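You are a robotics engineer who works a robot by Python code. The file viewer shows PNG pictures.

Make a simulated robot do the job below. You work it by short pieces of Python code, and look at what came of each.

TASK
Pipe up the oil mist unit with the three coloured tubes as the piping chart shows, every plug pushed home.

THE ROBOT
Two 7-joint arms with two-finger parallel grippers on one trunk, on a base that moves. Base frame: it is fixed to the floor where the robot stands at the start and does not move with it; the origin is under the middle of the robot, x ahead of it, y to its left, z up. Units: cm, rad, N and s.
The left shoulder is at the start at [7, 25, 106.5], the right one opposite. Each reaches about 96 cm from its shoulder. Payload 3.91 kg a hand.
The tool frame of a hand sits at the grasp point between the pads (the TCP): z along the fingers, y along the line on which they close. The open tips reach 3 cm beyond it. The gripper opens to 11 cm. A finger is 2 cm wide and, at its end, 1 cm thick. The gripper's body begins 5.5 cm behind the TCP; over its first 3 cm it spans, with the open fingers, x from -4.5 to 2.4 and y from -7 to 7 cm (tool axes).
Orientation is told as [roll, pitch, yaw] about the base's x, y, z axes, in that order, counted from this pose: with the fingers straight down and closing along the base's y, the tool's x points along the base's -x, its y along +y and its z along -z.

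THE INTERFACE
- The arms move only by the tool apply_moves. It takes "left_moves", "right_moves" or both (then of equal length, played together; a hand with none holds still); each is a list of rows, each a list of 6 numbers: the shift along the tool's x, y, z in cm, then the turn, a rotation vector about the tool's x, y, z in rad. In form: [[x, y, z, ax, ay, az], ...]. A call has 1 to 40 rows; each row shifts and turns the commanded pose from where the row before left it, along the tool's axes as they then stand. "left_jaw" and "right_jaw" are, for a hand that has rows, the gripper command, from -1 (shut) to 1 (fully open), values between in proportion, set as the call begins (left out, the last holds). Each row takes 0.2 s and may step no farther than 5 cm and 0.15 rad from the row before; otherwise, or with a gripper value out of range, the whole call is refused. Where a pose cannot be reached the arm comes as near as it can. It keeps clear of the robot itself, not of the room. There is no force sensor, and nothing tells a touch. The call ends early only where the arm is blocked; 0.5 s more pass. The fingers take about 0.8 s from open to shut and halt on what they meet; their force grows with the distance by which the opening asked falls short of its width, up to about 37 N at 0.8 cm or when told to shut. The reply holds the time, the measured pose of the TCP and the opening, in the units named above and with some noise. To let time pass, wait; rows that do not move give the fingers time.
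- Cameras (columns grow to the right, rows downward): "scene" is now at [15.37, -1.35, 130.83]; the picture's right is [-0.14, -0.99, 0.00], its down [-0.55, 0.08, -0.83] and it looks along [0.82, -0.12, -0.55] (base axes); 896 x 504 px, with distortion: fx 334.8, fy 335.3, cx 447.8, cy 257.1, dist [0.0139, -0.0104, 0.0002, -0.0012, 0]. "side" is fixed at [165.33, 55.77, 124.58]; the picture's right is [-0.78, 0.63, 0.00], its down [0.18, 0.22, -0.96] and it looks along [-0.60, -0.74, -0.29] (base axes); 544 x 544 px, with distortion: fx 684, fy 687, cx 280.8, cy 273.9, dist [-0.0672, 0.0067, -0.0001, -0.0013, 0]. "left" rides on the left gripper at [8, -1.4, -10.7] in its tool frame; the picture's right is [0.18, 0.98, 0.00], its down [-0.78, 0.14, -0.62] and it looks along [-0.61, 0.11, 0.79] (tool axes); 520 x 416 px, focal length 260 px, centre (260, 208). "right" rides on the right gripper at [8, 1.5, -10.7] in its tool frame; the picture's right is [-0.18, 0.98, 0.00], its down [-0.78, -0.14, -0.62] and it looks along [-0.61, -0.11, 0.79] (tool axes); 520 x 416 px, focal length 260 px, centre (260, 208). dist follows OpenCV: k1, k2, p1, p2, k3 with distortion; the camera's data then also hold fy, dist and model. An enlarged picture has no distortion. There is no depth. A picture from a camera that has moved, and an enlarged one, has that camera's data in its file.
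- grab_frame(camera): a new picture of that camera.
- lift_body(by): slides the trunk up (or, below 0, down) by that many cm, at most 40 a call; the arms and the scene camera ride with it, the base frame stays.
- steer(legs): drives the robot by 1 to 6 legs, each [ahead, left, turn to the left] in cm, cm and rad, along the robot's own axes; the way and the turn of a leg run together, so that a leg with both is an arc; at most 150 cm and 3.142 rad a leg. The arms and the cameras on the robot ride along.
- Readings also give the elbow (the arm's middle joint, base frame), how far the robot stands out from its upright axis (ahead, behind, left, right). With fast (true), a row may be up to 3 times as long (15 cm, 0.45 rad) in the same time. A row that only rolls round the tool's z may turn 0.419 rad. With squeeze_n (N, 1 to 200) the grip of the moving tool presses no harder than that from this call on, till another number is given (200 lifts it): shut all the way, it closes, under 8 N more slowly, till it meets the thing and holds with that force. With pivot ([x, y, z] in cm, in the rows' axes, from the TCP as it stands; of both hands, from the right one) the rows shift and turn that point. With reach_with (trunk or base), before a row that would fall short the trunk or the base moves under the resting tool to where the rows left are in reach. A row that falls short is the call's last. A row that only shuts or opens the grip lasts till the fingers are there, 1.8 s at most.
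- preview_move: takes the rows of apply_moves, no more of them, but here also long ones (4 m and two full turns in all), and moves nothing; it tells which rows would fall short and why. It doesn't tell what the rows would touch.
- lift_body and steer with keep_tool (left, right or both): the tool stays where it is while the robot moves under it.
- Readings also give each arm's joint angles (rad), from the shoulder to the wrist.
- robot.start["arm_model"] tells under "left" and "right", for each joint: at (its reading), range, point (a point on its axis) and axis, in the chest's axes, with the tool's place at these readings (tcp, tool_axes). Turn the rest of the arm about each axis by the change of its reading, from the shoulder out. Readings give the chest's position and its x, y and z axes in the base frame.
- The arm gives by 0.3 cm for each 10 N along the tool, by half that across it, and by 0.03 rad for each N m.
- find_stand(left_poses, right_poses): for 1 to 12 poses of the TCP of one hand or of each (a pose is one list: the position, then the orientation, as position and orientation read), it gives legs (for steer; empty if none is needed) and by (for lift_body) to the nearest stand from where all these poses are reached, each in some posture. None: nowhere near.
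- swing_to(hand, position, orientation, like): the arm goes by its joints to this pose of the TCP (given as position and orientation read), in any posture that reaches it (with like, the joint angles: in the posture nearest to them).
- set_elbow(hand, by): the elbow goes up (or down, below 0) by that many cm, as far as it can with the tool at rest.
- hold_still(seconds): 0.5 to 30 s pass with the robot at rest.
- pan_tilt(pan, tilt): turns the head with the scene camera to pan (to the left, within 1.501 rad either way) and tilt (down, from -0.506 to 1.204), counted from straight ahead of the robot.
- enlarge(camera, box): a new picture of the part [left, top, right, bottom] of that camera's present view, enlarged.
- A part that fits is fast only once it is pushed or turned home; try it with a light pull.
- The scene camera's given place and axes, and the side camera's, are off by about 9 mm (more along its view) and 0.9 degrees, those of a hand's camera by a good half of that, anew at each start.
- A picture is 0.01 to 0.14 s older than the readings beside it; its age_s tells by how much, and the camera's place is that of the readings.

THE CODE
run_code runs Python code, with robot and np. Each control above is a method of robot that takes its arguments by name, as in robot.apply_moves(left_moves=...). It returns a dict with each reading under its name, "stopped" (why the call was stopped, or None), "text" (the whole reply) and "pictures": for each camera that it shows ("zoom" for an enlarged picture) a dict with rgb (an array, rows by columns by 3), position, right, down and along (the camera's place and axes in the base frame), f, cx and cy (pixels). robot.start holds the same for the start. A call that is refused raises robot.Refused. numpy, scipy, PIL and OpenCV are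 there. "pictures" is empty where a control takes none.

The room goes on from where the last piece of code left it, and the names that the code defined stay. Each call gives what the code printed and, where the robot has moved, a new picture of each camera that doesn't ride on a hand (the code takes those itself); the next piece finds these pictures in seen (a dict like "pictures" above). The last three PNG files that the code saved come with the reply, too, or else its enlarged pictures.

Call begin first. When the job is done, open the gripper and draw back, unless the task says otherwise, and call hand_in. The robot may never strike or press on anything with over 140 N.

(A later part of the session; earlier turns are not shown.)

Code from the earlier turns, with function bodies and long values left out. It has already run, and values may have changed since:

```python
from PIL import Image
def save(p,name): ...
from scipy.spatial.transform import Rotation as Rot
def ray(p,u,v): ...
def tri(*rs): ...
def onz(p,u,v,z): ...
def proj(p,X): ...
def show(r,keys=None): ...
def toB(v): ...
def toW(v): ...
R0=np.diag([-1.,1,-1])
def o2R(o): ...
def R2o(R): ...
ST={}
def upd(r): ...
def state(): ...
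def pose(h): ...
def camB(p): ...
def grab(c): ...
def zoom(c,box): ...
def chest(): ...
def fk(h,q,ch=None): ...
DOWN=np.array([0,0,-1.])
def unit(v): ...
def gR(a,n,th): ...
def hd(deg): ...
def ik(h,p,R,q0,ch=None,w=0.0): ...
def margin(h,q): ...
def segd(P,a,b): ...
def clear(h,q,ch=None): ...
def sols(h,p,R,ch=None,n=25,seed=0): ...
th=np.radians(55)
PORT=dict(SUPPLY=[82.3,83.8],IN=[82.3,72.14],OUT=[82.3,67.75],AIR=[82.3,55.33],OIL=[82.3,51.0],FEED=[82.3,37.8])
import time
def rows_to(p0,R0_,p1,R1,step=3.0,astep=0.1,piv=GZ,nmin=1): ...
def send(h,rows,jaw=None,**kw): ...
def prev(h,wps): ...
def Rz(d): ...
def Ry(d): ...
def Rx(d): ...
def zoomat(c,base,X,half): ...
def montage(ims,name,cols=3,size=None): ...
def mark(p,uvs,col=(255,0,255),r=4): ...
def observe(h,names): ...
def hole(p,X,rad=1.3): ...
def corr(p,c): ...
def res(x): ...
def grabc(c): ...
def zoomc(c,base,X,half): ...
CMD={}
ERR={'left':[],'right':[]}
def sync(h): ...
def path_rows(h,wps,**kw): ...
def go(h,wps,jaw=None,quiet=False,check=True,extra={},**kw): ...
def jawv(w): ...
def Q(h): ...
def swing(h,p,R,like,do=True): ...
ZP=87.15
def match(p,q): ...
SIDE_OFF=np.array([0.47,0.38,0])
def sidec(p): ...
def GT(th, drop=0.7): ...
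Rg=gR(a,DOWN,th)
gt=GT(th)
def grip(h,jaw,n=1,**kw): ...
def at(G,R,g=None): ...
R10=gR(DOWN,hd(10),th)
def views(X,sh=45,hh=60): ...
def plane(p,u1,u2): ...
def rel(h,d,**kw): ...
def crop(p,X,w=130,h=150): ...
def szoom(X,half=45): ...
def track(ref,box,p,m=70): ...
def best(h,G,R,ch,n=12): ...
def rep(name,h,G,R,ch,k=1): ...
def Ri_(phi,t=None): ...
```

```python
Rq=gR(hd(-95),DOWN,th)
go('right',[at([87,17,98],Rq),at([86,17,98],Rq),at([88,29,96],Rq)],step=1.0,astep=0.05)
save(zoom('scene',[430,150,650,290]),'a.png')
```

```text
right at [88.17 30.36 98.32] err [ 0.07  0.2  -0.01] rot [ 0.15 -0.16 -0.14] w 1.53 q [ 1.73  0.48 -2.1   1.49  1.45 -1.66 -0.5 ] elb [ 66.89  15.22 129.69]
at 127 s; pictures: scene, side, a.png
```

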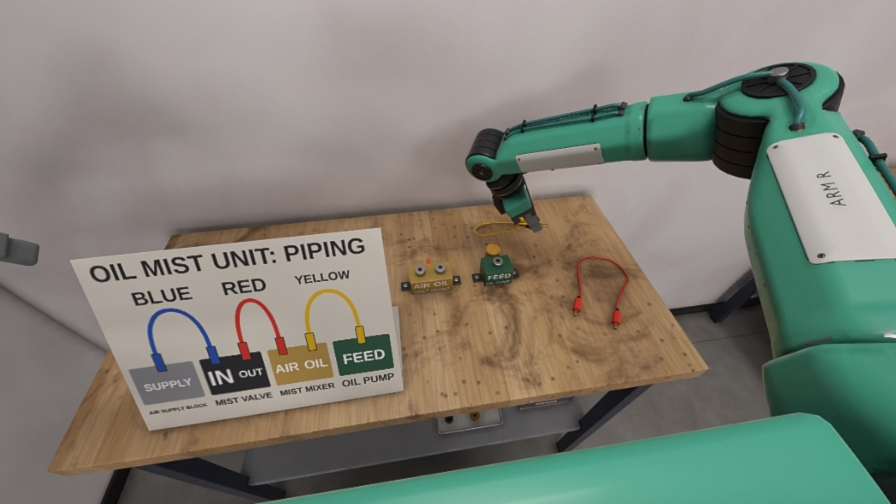

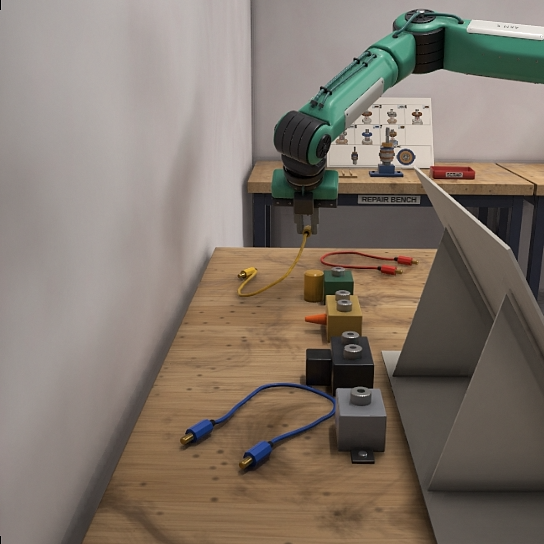

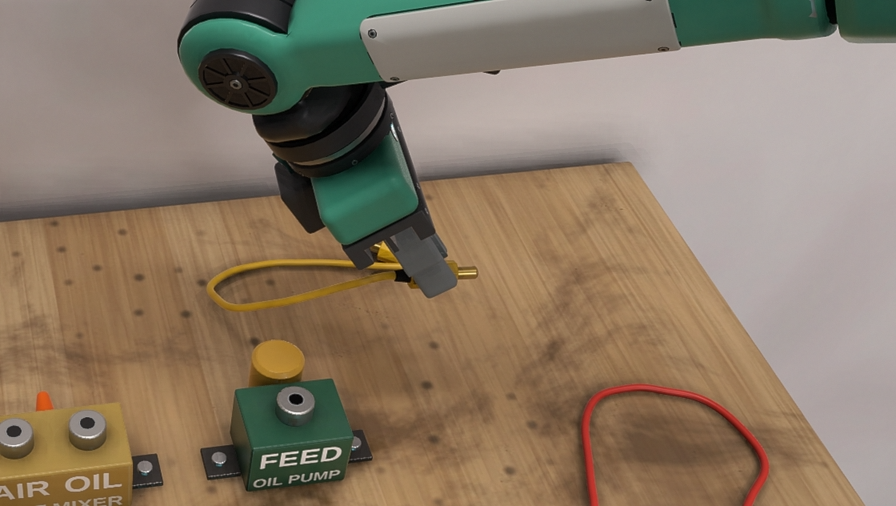

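```python
upd(robot.lift_body(by=6)); CMD['right']=(CMD['right'][0]+[0,0,6],CMD['right'][1]); sync('left')
go('right',[at([88,22,117],Rq)],step=1.2)
robot.hold_still(seconds=1.5)
s1=sidec(zoom('side',[200,120,400,320]));c1=zoom('scene',[430,130,650,290]);save(s1,'a.png');save(c1,'b.png')
```

```text
right at [ 88.09  23.43 119.37] err [-0.01  0.28  0.04] rot [ 0.04 -0.1  -0.23] w 1.53 q [ 1.97  0.65 -2.07  1.54  1.51 -1.81 -0.7 ] elb [ 61.38  10.24 142.65]
at 135 s; pictures: scene, side, a.png, b.png
```

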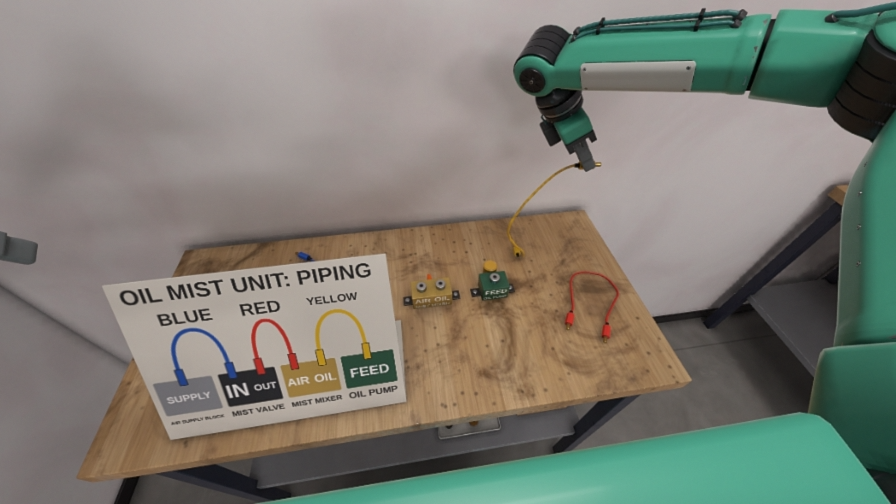

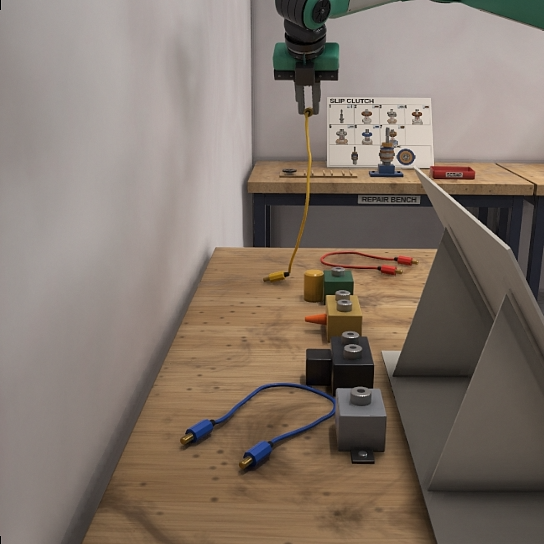

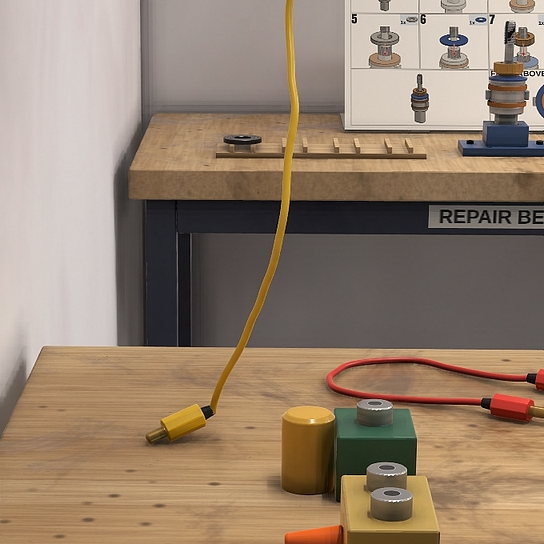

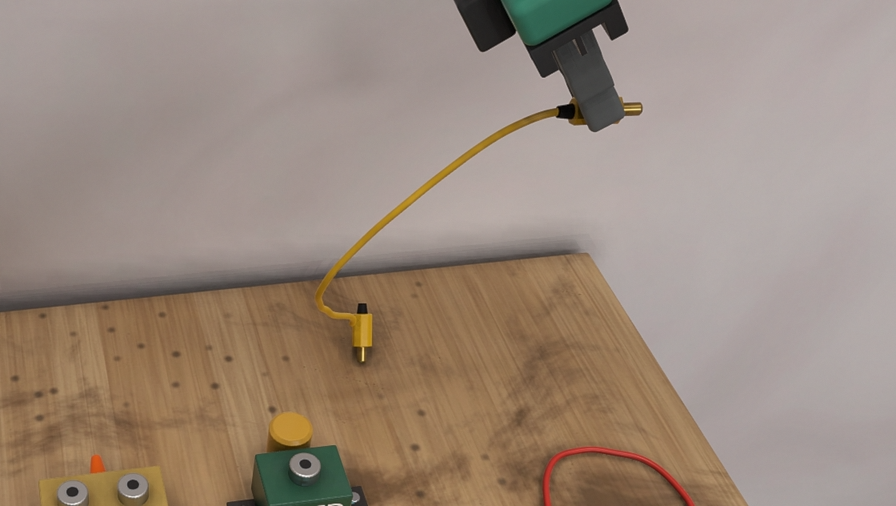

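```python
ims=[]
for i in range(4):
    r=robot.hold_still(seconds=1.0)
    s1=sidec(zoom('side',[235,230,325,320]));c1=zoom('scene',[480,220,560,265]); print(r['t'],s1['age_s'],c1['age_s'])
    ims+=[Image.fromarray(s1['rgb']).crop((100,150,450,400)),Image.fromarray(c1['rgb']).resize((448,252)).crop((50,0,400,250))]
montage(ims[0::2]+ims[1::2],'a.png',cols=4)
```

```text
137.9 0.101 0.102
138.9 0.102 0.103
139.9 0.103 0.104
140.9 0.104 0.105
at 141 s; pictures: scene, side, a.png
```

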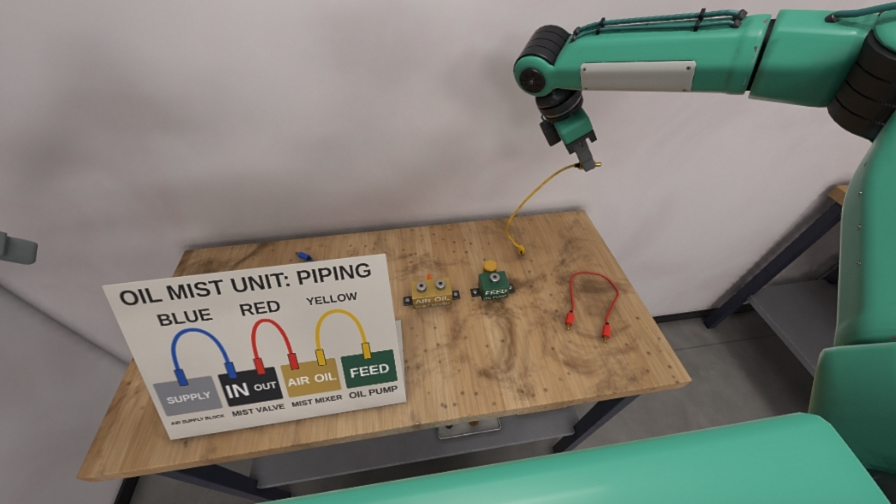

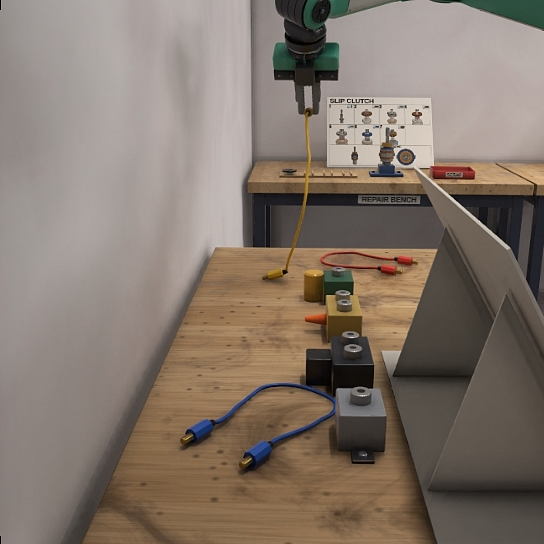

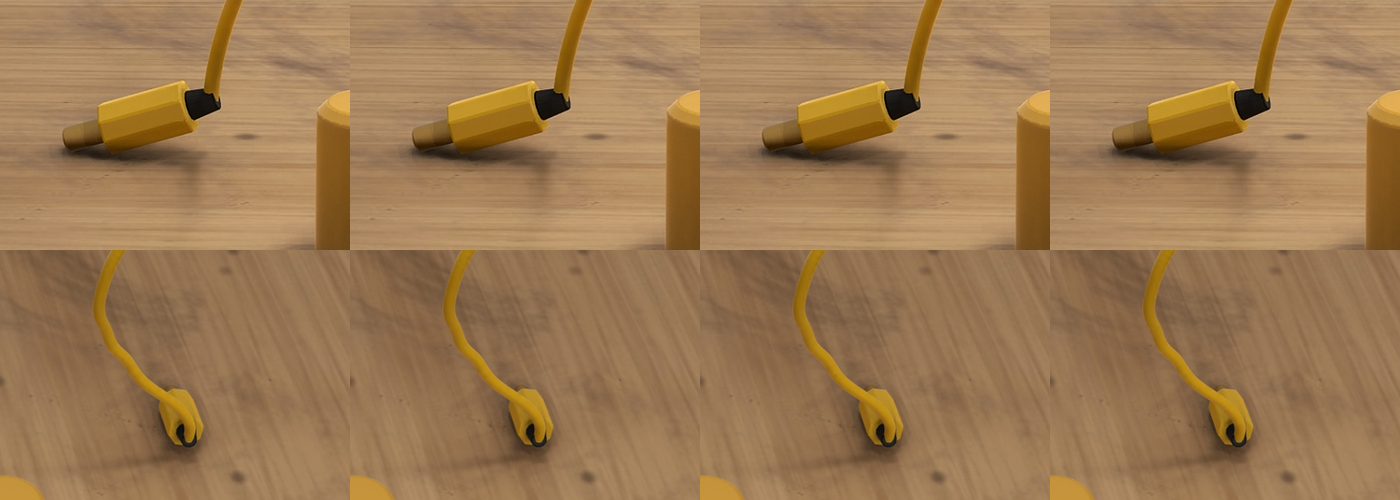

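```python
go('right',[at([90,13,118],Rq)],step=0.6)
robot.hold_still(seconds=1.0)
sA=zoom('scene',[470,170,630,290])
go('right',[at([90,24,117],Rq)],step=0.6)
robot.hold_still(seconds=0.5)
sB=zoom('scene',[470,170,630,290])
go('right',[at([90,28,108],Rq)],step=0.8)
sC=zoom('scene',[470,170,630,290])
montage([sA['rgb'],sB['rgb'],sC['rgb']],'a.png',size=500)
```

```text
right at [ 89.98  14.29 120.32] err [-0.12  0.14 -0.01] rot [ 0.05 -0.   -0.29] w 1.53 q [ 1.99  0.75 -2.1   1.45  1.43 -1.77 -0.9 ] elb [ 59.02   6.48 142.36]
right at [ 90.01  25.48 119.32] err [-0.1   0.33 -0.01] rot [ 0.05 -0.   -0.29] w 1.53 q [ 1.95  0.58 -2.05  1.47  1.52 -1.82 -0.72] elb [ 63.14  12.2  142.66]
right at [ 89.91  29.47 110.42] err [-0.19  0.32  0.09] rot [ 0.05 -0.   -0.29] w 1.53 q [ 1.8   0.5  -2.06  1.45  1.48 -1.73 -0.59] elb [ 66.05  14.79 137.97]
at 157 s; pictures: scene, side, a.png
```

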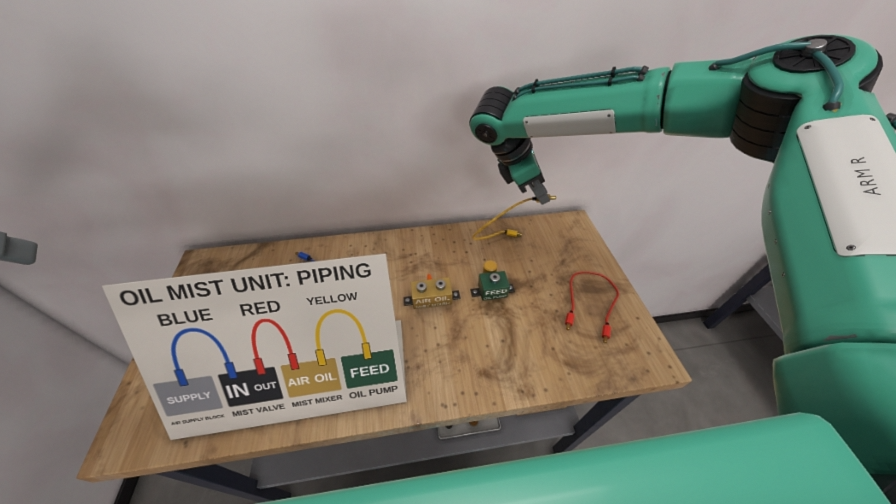

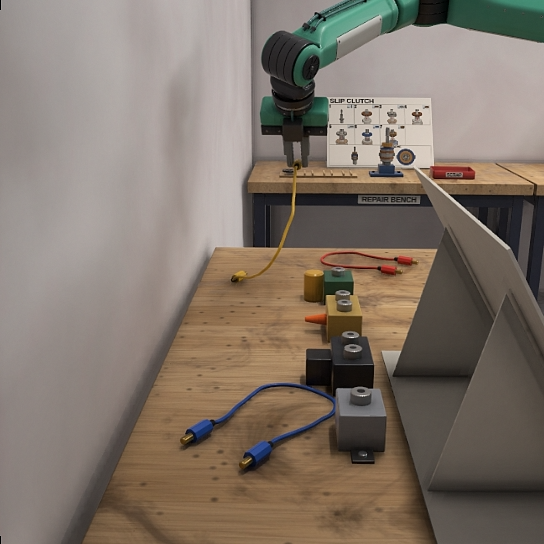

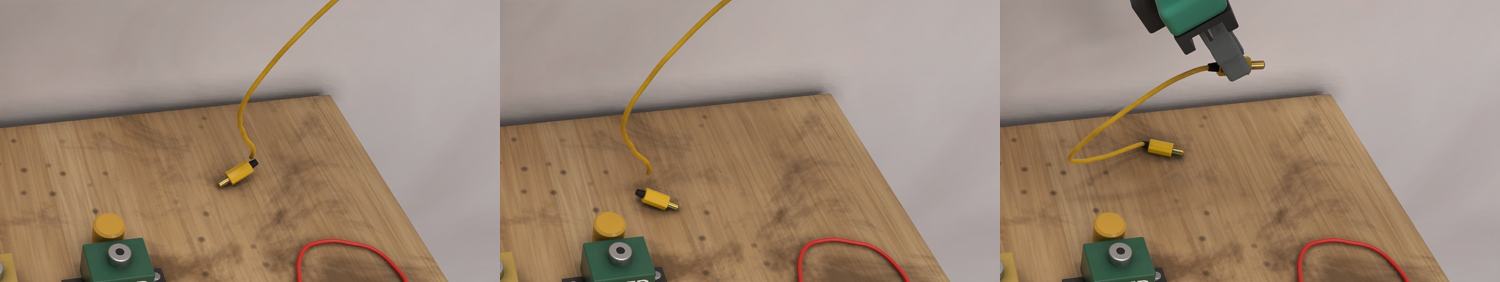

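```python
go('right',[at([86,26,100],Rq),at([86,25,94],Rq),at([88.3,25,90],Rq),at([88.3,25,87.3],Rq)],step=0.8)
grip('right',jawv(3.2),n=2)
rel('right',[0,0,12],step=2)
b=grabc('right');save(b,'a.png')
# wall: corner line of the room seen by two cameras
cb=camB(ims_corner) if 'ims_corner' in globals() else None
```

```text
right at [88.26 26.24 89.73] err [-0.14  0.09  0.1 ] rot [ 0.05 -0.05 -0.15] w 1.53 q [ 1.5   0.47 -2.17  1.32  1.32 -1.46 -0.51] elb [ 67.23  16.06 127.08]
width 3.23 None [-0.14  0.11  0.15]
right at [ 88.22  26.29 101.76] err [-0.18  0.14  0.13] rot [-0.    0.05 -0.04] w 3.23 q [ 1.7   0.55 -2.13  1.48  1.4  -1.61 -0.55] elb [ 65.82  13.17 133.87]
at 166 s; pictures: scene, side, a.png
```

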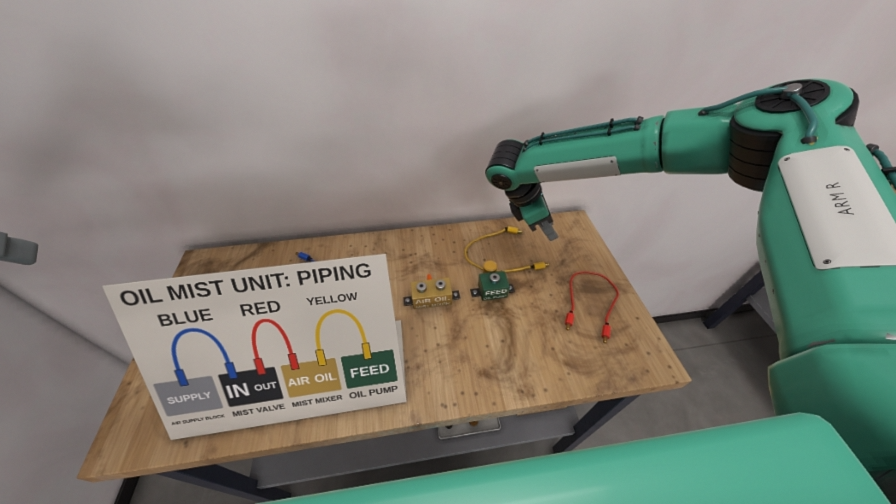

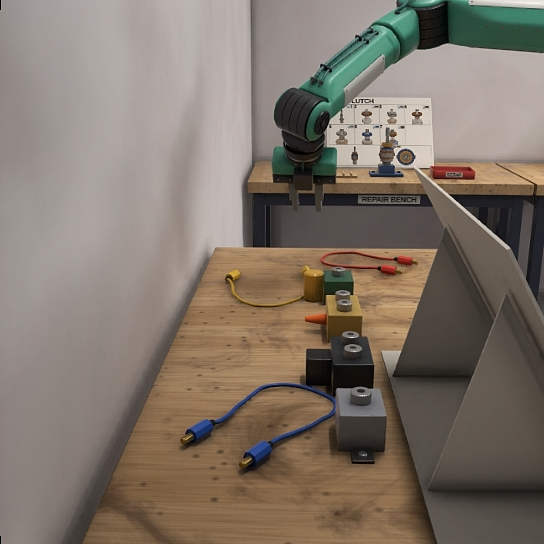

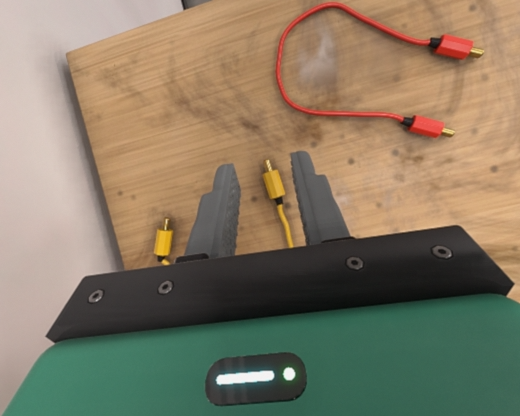

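```python
ab=unit([.54,.84,0])
def bestA(h,G,R,ch,seeds):
    out=[]
    for q0 in seeds:
        q,e=ik(h,np.array(G,float)-R@gt,R,np.array(q0,float),ch)
        if e<0.05: out.append((min(margin(h,q)*15,min(clear(h,q,ch))),q))
    out.sort(key=lambda x:-x[0]); return out[0] if out else (-99,None)
def seedsA(w): return [[j1,0.4,j3,1.3]+w for j1,j3 in[(0.7,-0.8),(1.1,-1.3),(1.4,-1.8),(1.6,-2.1)]]
t0=time.time()
tasks=[('b2',[93.5,89.6,87.2],gR(ab,DOWN,th),[-2,.9,0]),('b1',[100,85.4,87.2],gR(ab,DOWN,th),[-2,.9,0]),('SUP',PORT['SUPPLY']+[93.5],Ri_(125),[-.8,1.2,1.4]),('IN',PORT['IN']+[93.5],Ri_(125),[-.8,1.2,1.4])]
for hdg in(20,40,60):
  for cy in(50,60,70):
    for cz in(120,132):
        ch=(np.array([25,cy,cz],float),Rz(hdg))
        print(hdg,cy,cz,[round(float(bestA('right',G_,R_,ch,seedsA(w))[0]),1) for n,G_,R_,w in tasks])
print(time.time()-t0)
```

```text
20 50 120 [1.9, 5.2, 6.2, 6.9]
20 50 132 [-2.2, 0.5, 6.1, 6.9]
20 60 120 [3.8, 5.4, 6.2, 6.9]
20 60 132 [1.3, 4.5, 6.1, 6.9]
20 70 120 [3.8, 5.4, 6.2, 6.9]
20 70 132 [2.3, 5.2, 6.1, 6.9]
40 50 120 [6.6, 5.4, 6.2, 6.9]
40 50 132 [4.9, 5.4, 6.1, 6.9]
40 60 120 [6.6, 5.4, 6.1, 6.9]
40 60 132 [6.1, 5.4, 6.1, 6.9]
40 70 120 [6.0, 5.4, 6.1, 6.9]
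40 70 132 [6.0, 5.4, 6.2, 6.9]
60 50 120 [6.6, 5.4, 6.1, 6.9]
60 50 132 [6.6, 5.4, 6.1, 6.9]
60 60 120 [6.6, 5.4, 6.1, 6.9]
60 60 132 [5.6, 5.4, 6.1, 6.9]
60 70 120 [4.4, 5.4, 6.1, 6.9]
60 70 132 [5.2, 5.4, 6.2, 6.9]
1.7410578727722168
at 166 s; pictures: none, as the robot has not moved
```

```python
go('right',[([80,26,118],Rz(30)@R0)],step=3)
q=Q('right').copy(); q[4]-=np.pi;q[5]*=-1;q[6]=-0.8
swing('right',[80,26,118],Rz(-70)@R0,q)
r=upd(robot.steer(legs=[[0,-3,0],[0,0,float(np.radians(40))]],keep_tool='right')); show(r,['robot','stands','stopped','joint'])
print(chest(),pose('right')[0],toB(ST['right_elbow']),pose('left')[0])
sync('right');sync('left')
robot.pan_tilt(pan=-0.65,tilt=0.8)
```

```text
right at [ 79.8   26.13 117.77] err [-0.2   0.13 -0.23] rot [ 0.13  0.01 -0.47] w 3.23 q [ 1.94  0.99 -1.87  1.85  1.76 -1.52  0.3 ] elb [ 52.84   0.37 138.38]
target q [ 1.92  0.98 -1.86  1.83 -1.38  1.53 -1.11] e 0.00 tcp min [ 79.49  26.   118.  ] max [ 96.49  43.44 136.2 ] clear [27.91 15.34 44.2 ]
None [ 79.9   25.91 117.92] [ 1.87  1.   -1.8   1.84 -1.41  1.55 -1.1 ]
stopped None
left_joint angles [1.927, 1.592, -1.201, 2.4, 1.742, -1.717, 0.826]
right_joint angles [2.023, 2.1, -1.628, 2.217, -1.546, 1.972, -1.093]
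robot x, y, heading [53.95, 26.03, -0.038]
stands out [39.6, 29.0, 72.4, 67.2]
(array([ 23.98,  54.91, 130.73]), array([[ 0.78, -0.63,  0.  ],
       [ 0.63,  0.78,  0.  ],
       [-0.  ,  0.  ,  1.  ]])) [ 79.47  24.97 118.09] [ 54.22   1.65 122.7 ] [ 28.22 109.09 132.73]
at 182 s; pictures: scene, side
```

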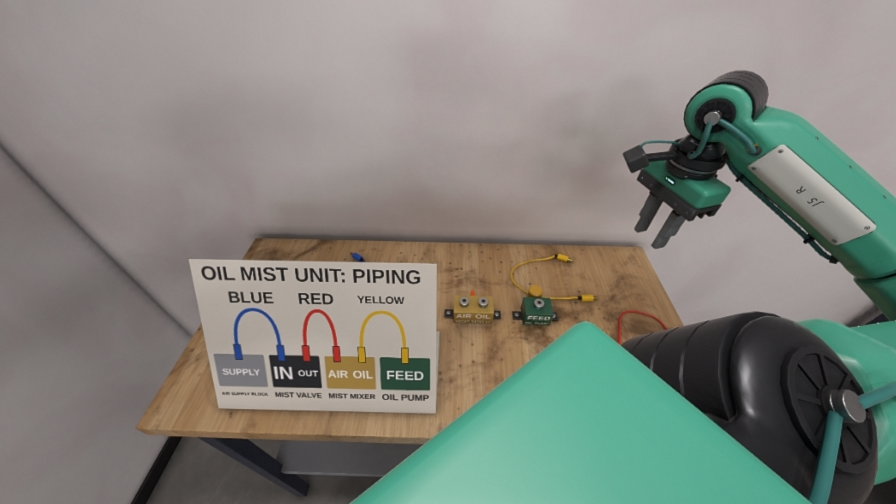

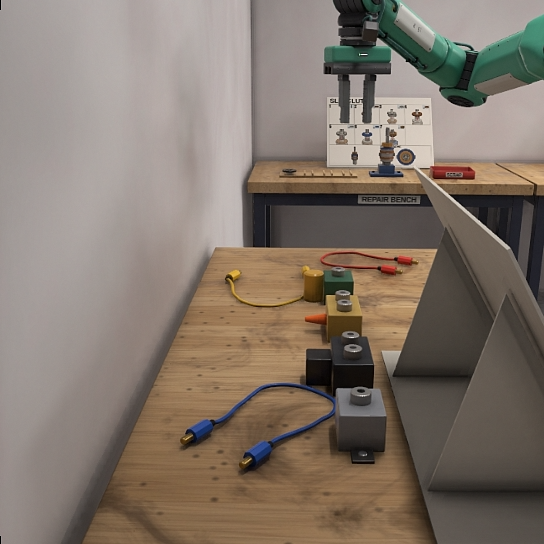

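```python
upd(robot.lift_body(by=-7)); sync('right');sync('left')
def cl(h='right'): print('   clear chart/wall/table',np.array(clear(h,Q(h))),'margin %.2f'%margin(h,Q(h)))
Rb=gR(ab,DOWN,th); Rb75=gR(ab,DOWN,np.radians(75))
go('right',[at([92,50,104],Rb75)],jaw=jawv(4.5));cl()
go('right',[at([96,70,100],Rb)]);cl()
b=grabc('right');save(b,'a.png')
```

```text
right at [ 91.86  49.89 106.59] err [0.02 0.13 0.  ] rot [-0.07 -0.02  0.42] w 4.52 q [ 1.66  1.5  -1.64  2.02 -1.61  1.33  0.2 ] elb [ 73.97  11.97 124.08]
   clear chart/wall/table [13.32 10.66 30.75] margin 0.49
right at [ 95.39  69.11 102.63] err [0.01 0.08 0.3 ] rot [-0.07 -0.12 -0.24] w 4.52 q [ 1.57  1.13 -1.72  1.87 -1.93  0.88  0.56] elb [ 82.12  23.86 123.83]
   clear chart/wall/table [ 8.95  9.59 25.52] margin 0.64
at 189 s; pictures: scene, side, a.png
```

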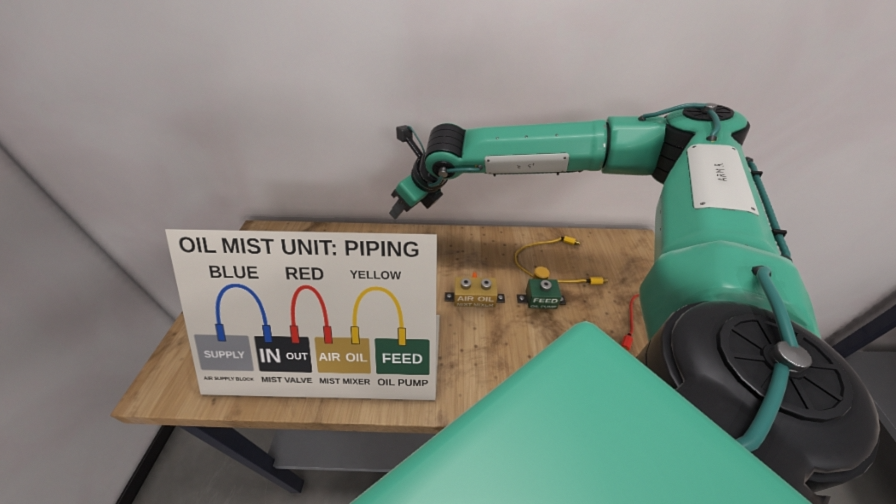

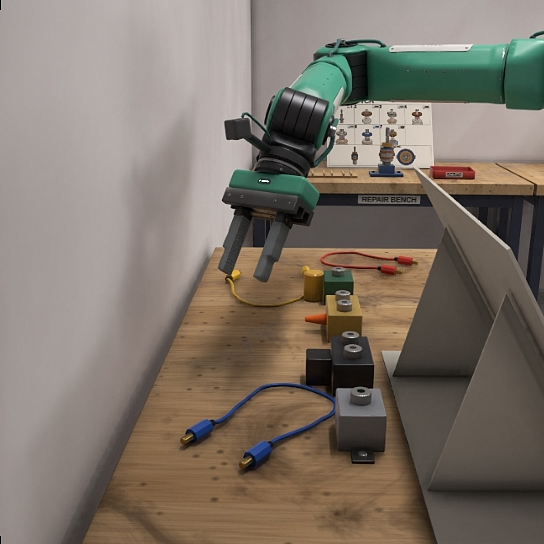

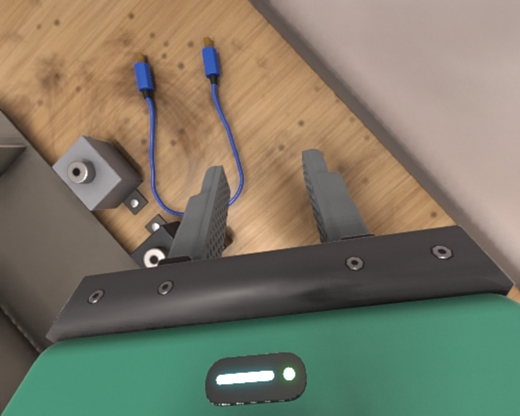

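```python
def holes(names,h='right'):
    b=grabc(h)
    for k in names:
        X=list(PORT[k])+[91.73]; u,v=proj(b,X)
        if not(15<u<505 and 15<v<260): continue
        z=zoomc(h,b,X,45); r=hole(z,X)
        if r: print(k,onz(z,*r[1],91.73))
holes(['SUPPLY'])
cb2=np.array([93.3,89.6,87.15])
go('right',[at(cb2+[0,0,6],Rb)],step=2);cl()
holes(['SUPPLY'])
b=grabc('right'); zA=zoomc('right',b,cb2,50); save(b,'a.png'); save(zA,'b.png')
zS=szoom(cb2); save(zS,'c.png')
```

```text
SUPPLY [82.52 84.12 91.73]
right at [92.31 88.74 95.74] err [-0.36  0.12  0.26] rot [-0.07 -0.12 -0.24] w 4.52 q [ 1.47  0.63 -1.74  1.52 -2.08  0.86  0.79] elb [ 85.05  43.32 120.4 ]
   clear chart/wall/table [ 5.78 12.58 18.74] margin 0.78
at 191 s; pictures: scene, side, a.png, b.png, c.png
```

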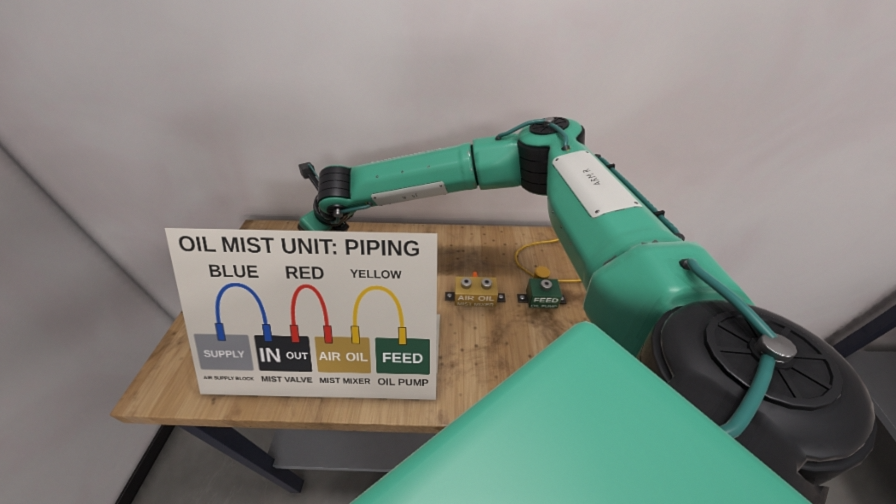

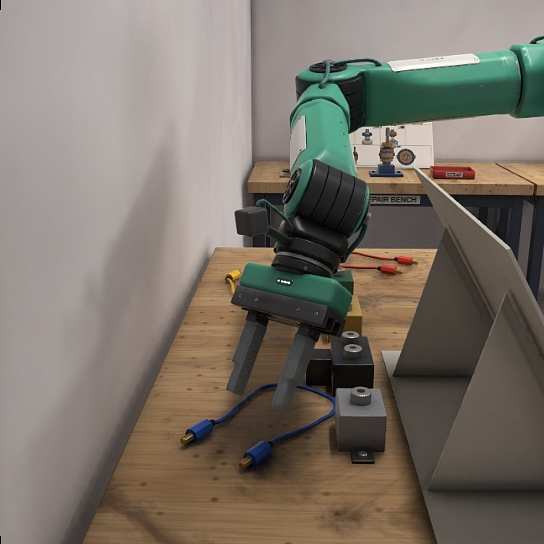

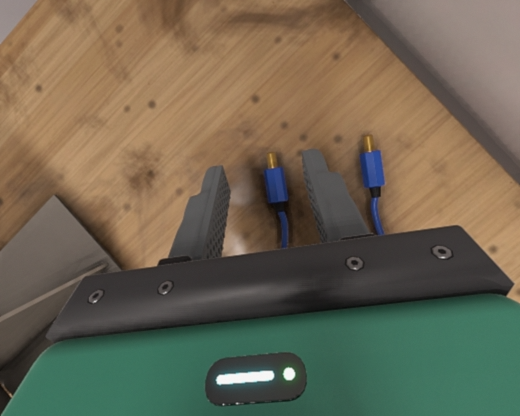

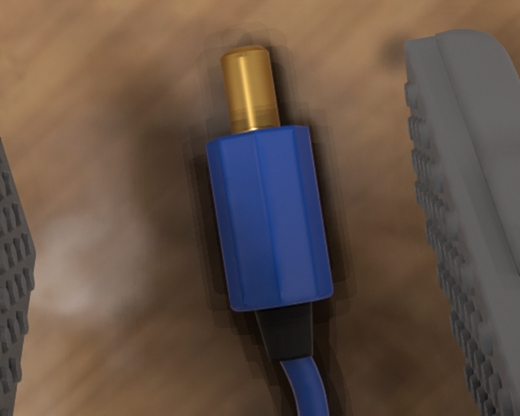

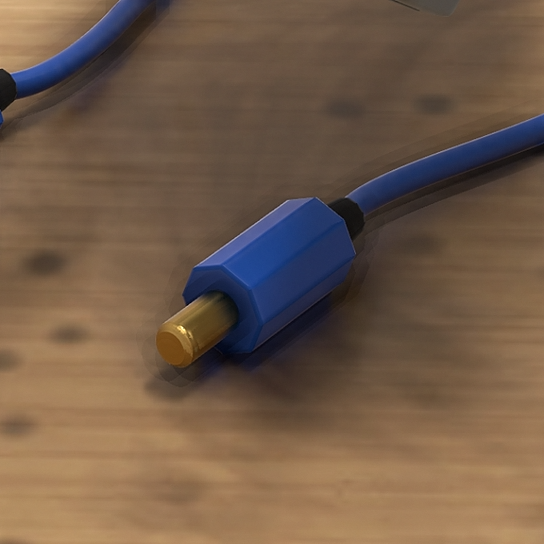

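```python
def rebase(h,k=3):
    e=np.mean(ERR[h][-k:],0); p,R=CMD[h]; CMD[h]=(p+e[:3],Rot.from_rotvec(e[3:]).as_matrix()@R); ERR[h]=[x-e for x in ERR[h]]; print('rebase',e[:3],np.degrees(e[3:]))
def plugpose(z,c,tip,zp=ZP):
    X=np.array([onz(z,*u,zp) for u in c]); f=(X[0]+X[1])/2;b=(X[2]+X[3])/2; T=onz(z,*tip,zp)
    print('ctr',(f+b)/2,'dir',unit(T-b),unit(f-b),'len %.2f wid %.2f %.2f'%(np.linalg.norm(f-b),np.linalg.norm(X[0]-X[1]),np.linalg.norm(X[2]-X[3])))
    return (f+b)/2,unit(T-b)
rebase('right')
ctr,a=plugpose(zA,[(207,143),(309,126),(333,295),(232,310)],(244,47))
print(tri(ray(zS,173,348),ray(zA,244,47)))
Rg=gR(a,DOWN,th); Pg=ctr-0.45*a-Rg@gt
go('right',[(Pg+[0,0,1.3],Rg)],jaw=jawv(3.8),step=1.5);cl()
b=grabc('right'); z=zoomc('right',b,ctr,60); save(z,'a.png'); save(szoom(ctr+[-2,-3,3],70),'b.png')
```

```text
rebase [-0.11  0.11  0.19] [-0.07 -0.09 -0.02]
ctr [93.28 89.34 87.15] dir [0.54 0.84 0.  ] [0.55 0.84 0.  ] len 2.72 wid 1.65 1.64
(array([94.81, 91.7 , 86.98]), array([0.02, 0.02]))
right at [92.25 88.08 90.8 ] err [-0.16  0.09  0.02] rot [-0.07 -0.12 -0.1 ] w 3.8 q [ 1.39  0.63 -1.76  1.5  -2.16  0.79  0.83] elb [ 84.51  43.17 117.78]
   clear chart/wall/table [ 5.15 12.73 13.74] margin 0.70
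at 193 s; pictures: scene, side, a.png, b.png
```

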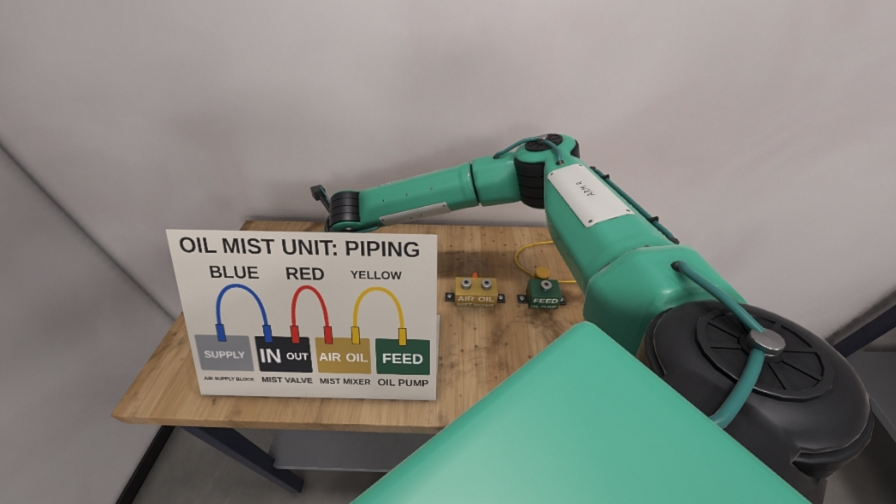

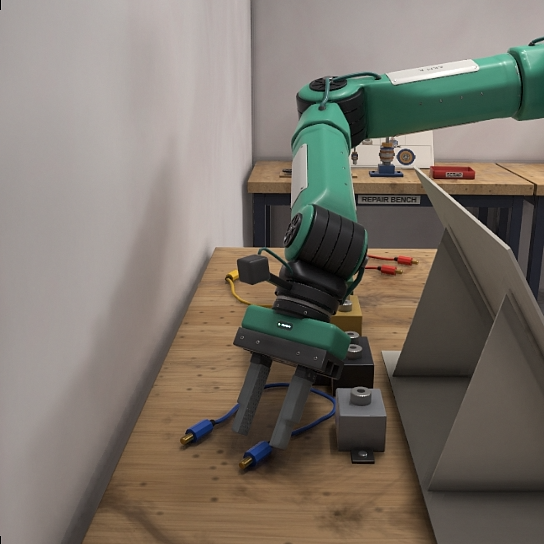

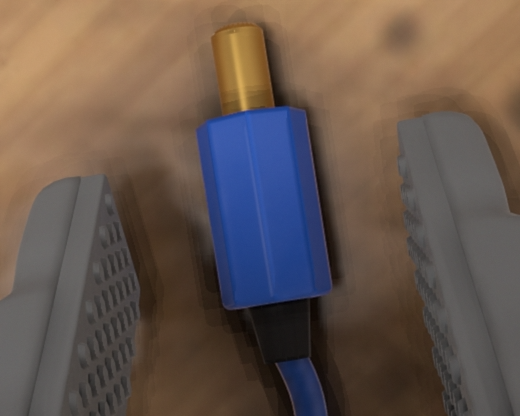

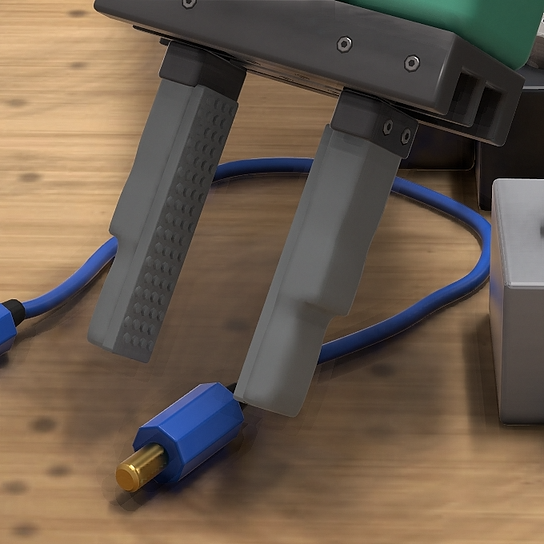

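```python
def down_and_grip(Pg,Rg,ctr,lift=5,dz=-0.15):
    go('right',[(Pg+[0,0,dz],Rg)],step=0.5)
    grip('right',-1,squeeze_n=15); grip('right',-1,n=2,squeeze_n=200)
    go('right',[(Pg+[0,0,lift],Rg)],step=1)
    b=grabc('right'); z=zoomc('right',b,ctr+[0,0,lift],60); return z
z=down_and_grip(Pg,Rg,ctr,lift=7); save(z,'a.png'); save(szoom(ctr+[0,-3,4],90),'b.png')
```

```text
right at [92.52 87.93 89.32] err [ 0.11 -0.06 -0.01] rot [-0.07 -0.12 -0.1 ] w 3.8 q [ 1.37  0.62 -1.76  1.47 -2.17  0.77  0.82] elb [ 84.52  43.64 116.79]
width 1.56 None [ 0.06 -0.04  0.01]
width 1.51 None [ 0.1  -0.02  0.02]
right at [92.67 87.76 96.48] err [ 0.26 -0.23 -0.  ] rot [-0.21 -0.03 -0.1 ] w 1.51 q [ 1.47  0.66 -1.73  1.55 -2.07  0.87  0.78] elb [ 84.67  42.21 120.6 ]
at 198 s; pictures: scene, side, a.png, b.png
```

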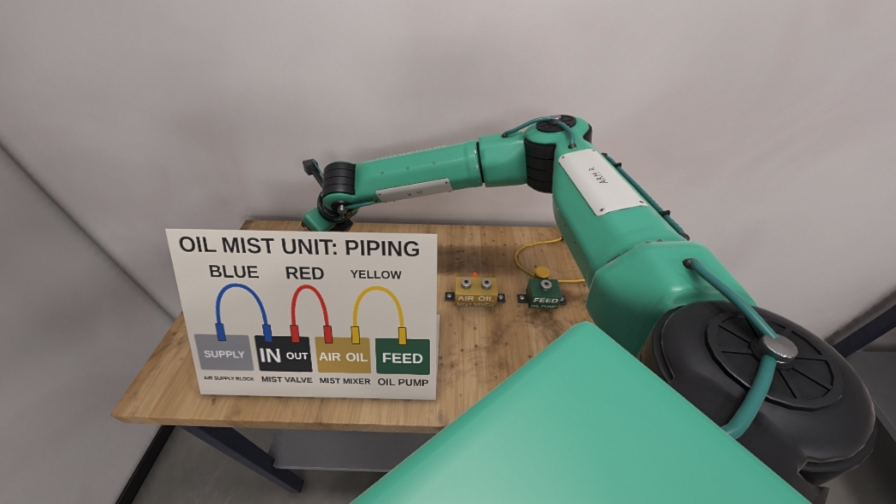

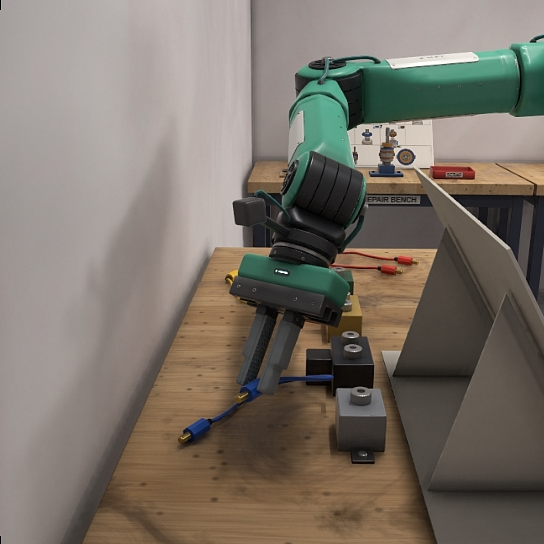

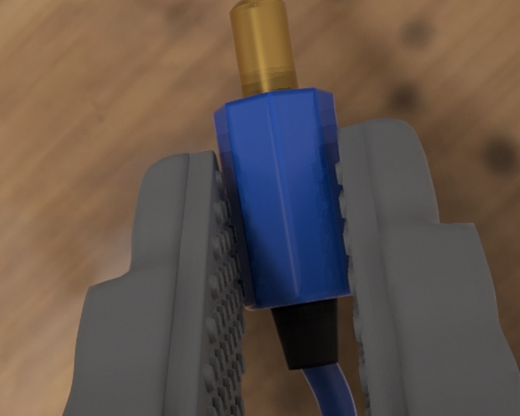

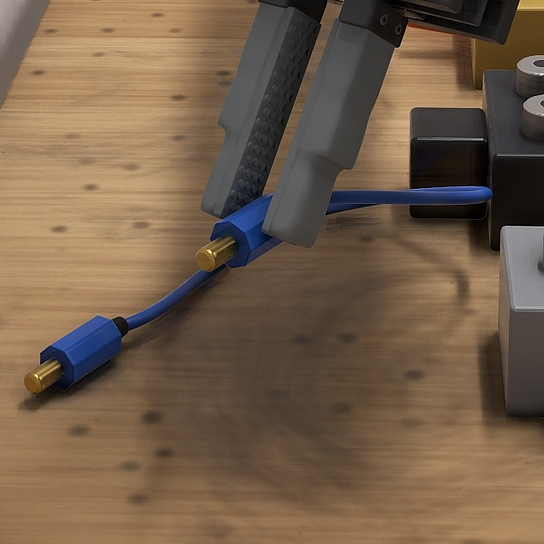

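```python
Rm=gR(hd(0),DOWN,np.pi/2)
go('right',[at([92,88,97],gR(ab,DOWN,np.radians(80))),at([90,87,97],Rm)],step=1.5,astep=0.07);cl()
save(szoom([90,80,92],110),'a.png')
```

```text
right at [90.48 86.89 99.66] err [ 0.09 -0.11  0.09] rot [ 0.06 -0.06 -0.24] w 1.51 q [ 1.59  0.45 -1.73  1.23 -1.51  1.43  1.45] elb [ 83.48  50.61 124.05]
   clear chart/wall/table [ 9.08  7.83 26.13] margin 0.58
at 203 s; pictures: scene, side, a.png
```

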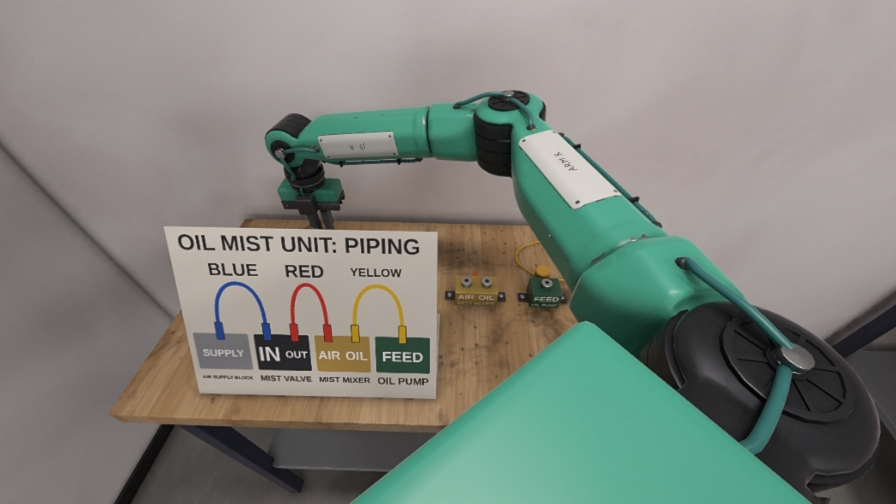

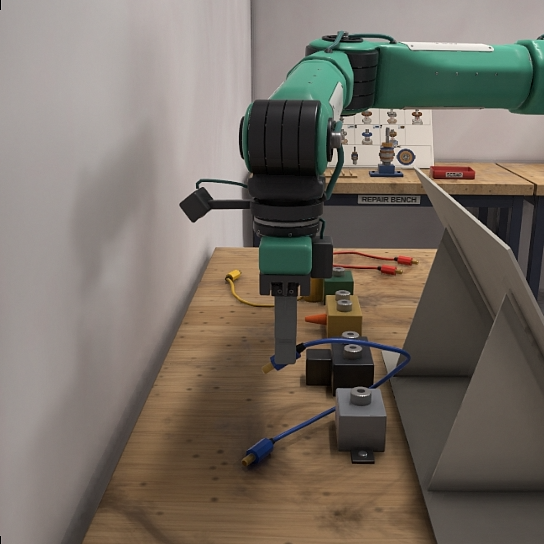

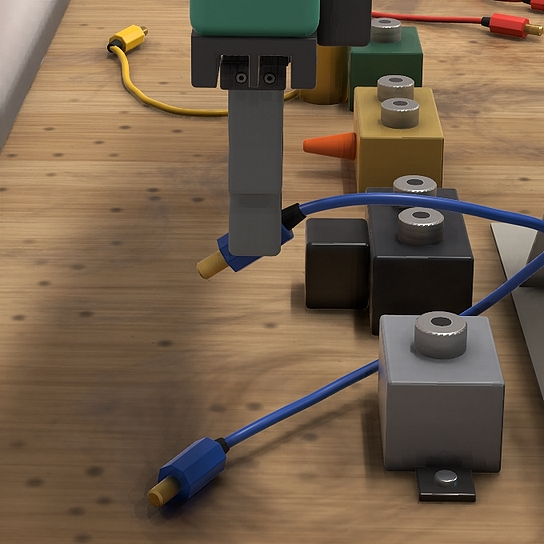

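```python
go('right',[at([93,88,97],gR(ab,DOWN,np.radians(80))),at([93.5,88.5,95],Rg)],step=1.5,astep=0.07);cl()
sA=szoom([92,82,90],110)
go('right',[(Pg+[0,0,2.5],Rg)],step=1.0)
sB=szoom([92,82,90],110)
montage([sA['rgb'],sB['rgb']],'a.png')
```

```text
right at [92.97 87.5  97.16] err [ 0.1  -0.02 -0.17] rot [-0.14 -0.02 -0.01] w 1.51 q [ 1.49  0.67 -1.75  1.55 -2.06  0.86  0.78] elb [ 85.03  41.93 120.98]
   clear chart/wall/table [ 6.44 12.08 20.06] margin 0.81
right at [92.46 87.97 91.97] err [ 0.05 -0.02 -0.01] rot [-0.07 -0.01  0.08] w 1.51 q [ 1.41  0.63 -1.75  1.5  -2.14  0.81  0.81] elb [ 84.35  43.07 118.2 ]
at 210 s; pictures: scene, side, a.png
```

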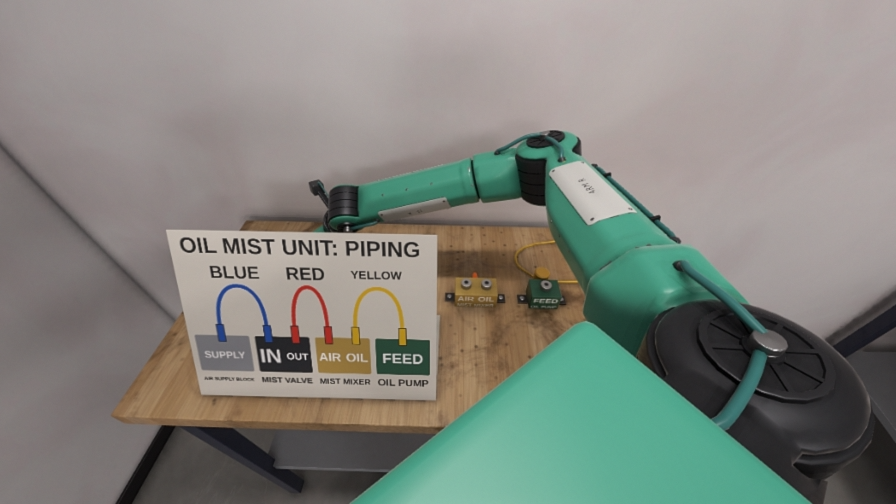

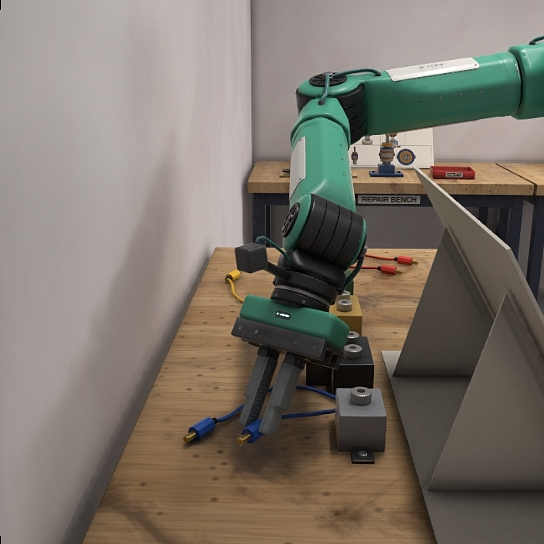

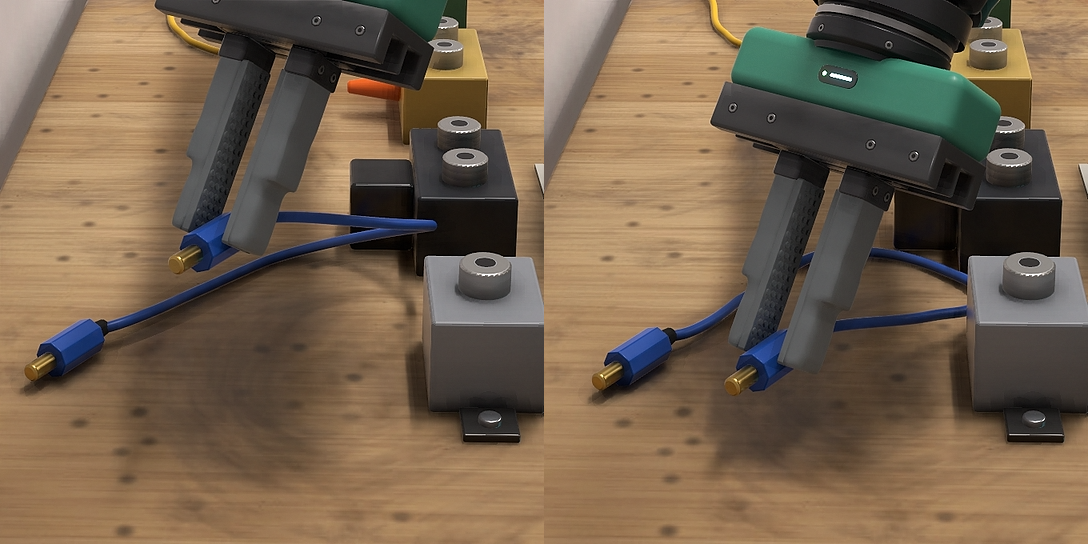

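```python
go('right',[(Pg+[0,0,0.0],Rg)],step=0.7)
grip('right',jawv(3.6),n=2)
rel('right',[0,0,6],step=2)
cb1=np.array([99.6,85.3,87.15])
go('right',[at(cb1+[0,0,6],Rb)],step=2,jaw=jawv(4.2));cl()
b=grabc('right'); zA=zoomc('right',b,cb1,50); save(b,'a.png'); save(zA,'b.png')
zS=szoom(cb1); save(zS,'c.png')
```

```text
right at [92.41 87.81 89.59] err [-0.   -0.18  0.11] rot [-0.09 -0.05  0.16] w 1.51 q [ 1.39  0.62 -1.78  1.48 -2.16  0.77  0.83] elb [ 84.53  43.52 117.  ]
width 3.62 None [ 0.04 -0.16  0.11]
right at [92.48 87.79 95.59] err [ 0.07 -0.2   0.11] rot [-0.09 -0.05  0.16] w 3.62 q [ 1.47  0.65 -1.74  1.55 -2.08  0.85  0.79] elb [ 85.01  42.74 120.23]
right at [98.99 84.21 95.35] err [ 0.02 -0.12 -0.13] rot [-0.14  0.09  0.03] w 4.22 q [ 1.46  0.72 -1.74  1.44 -1.95  0.78  0.57] elb [ 84.82  39.62 120.55]
   clear chart/wall/table [ 9.6   6.01 18.48] margin 0.83
at 215 s; pictures: scene, side, a.png, b.png, c.png
```

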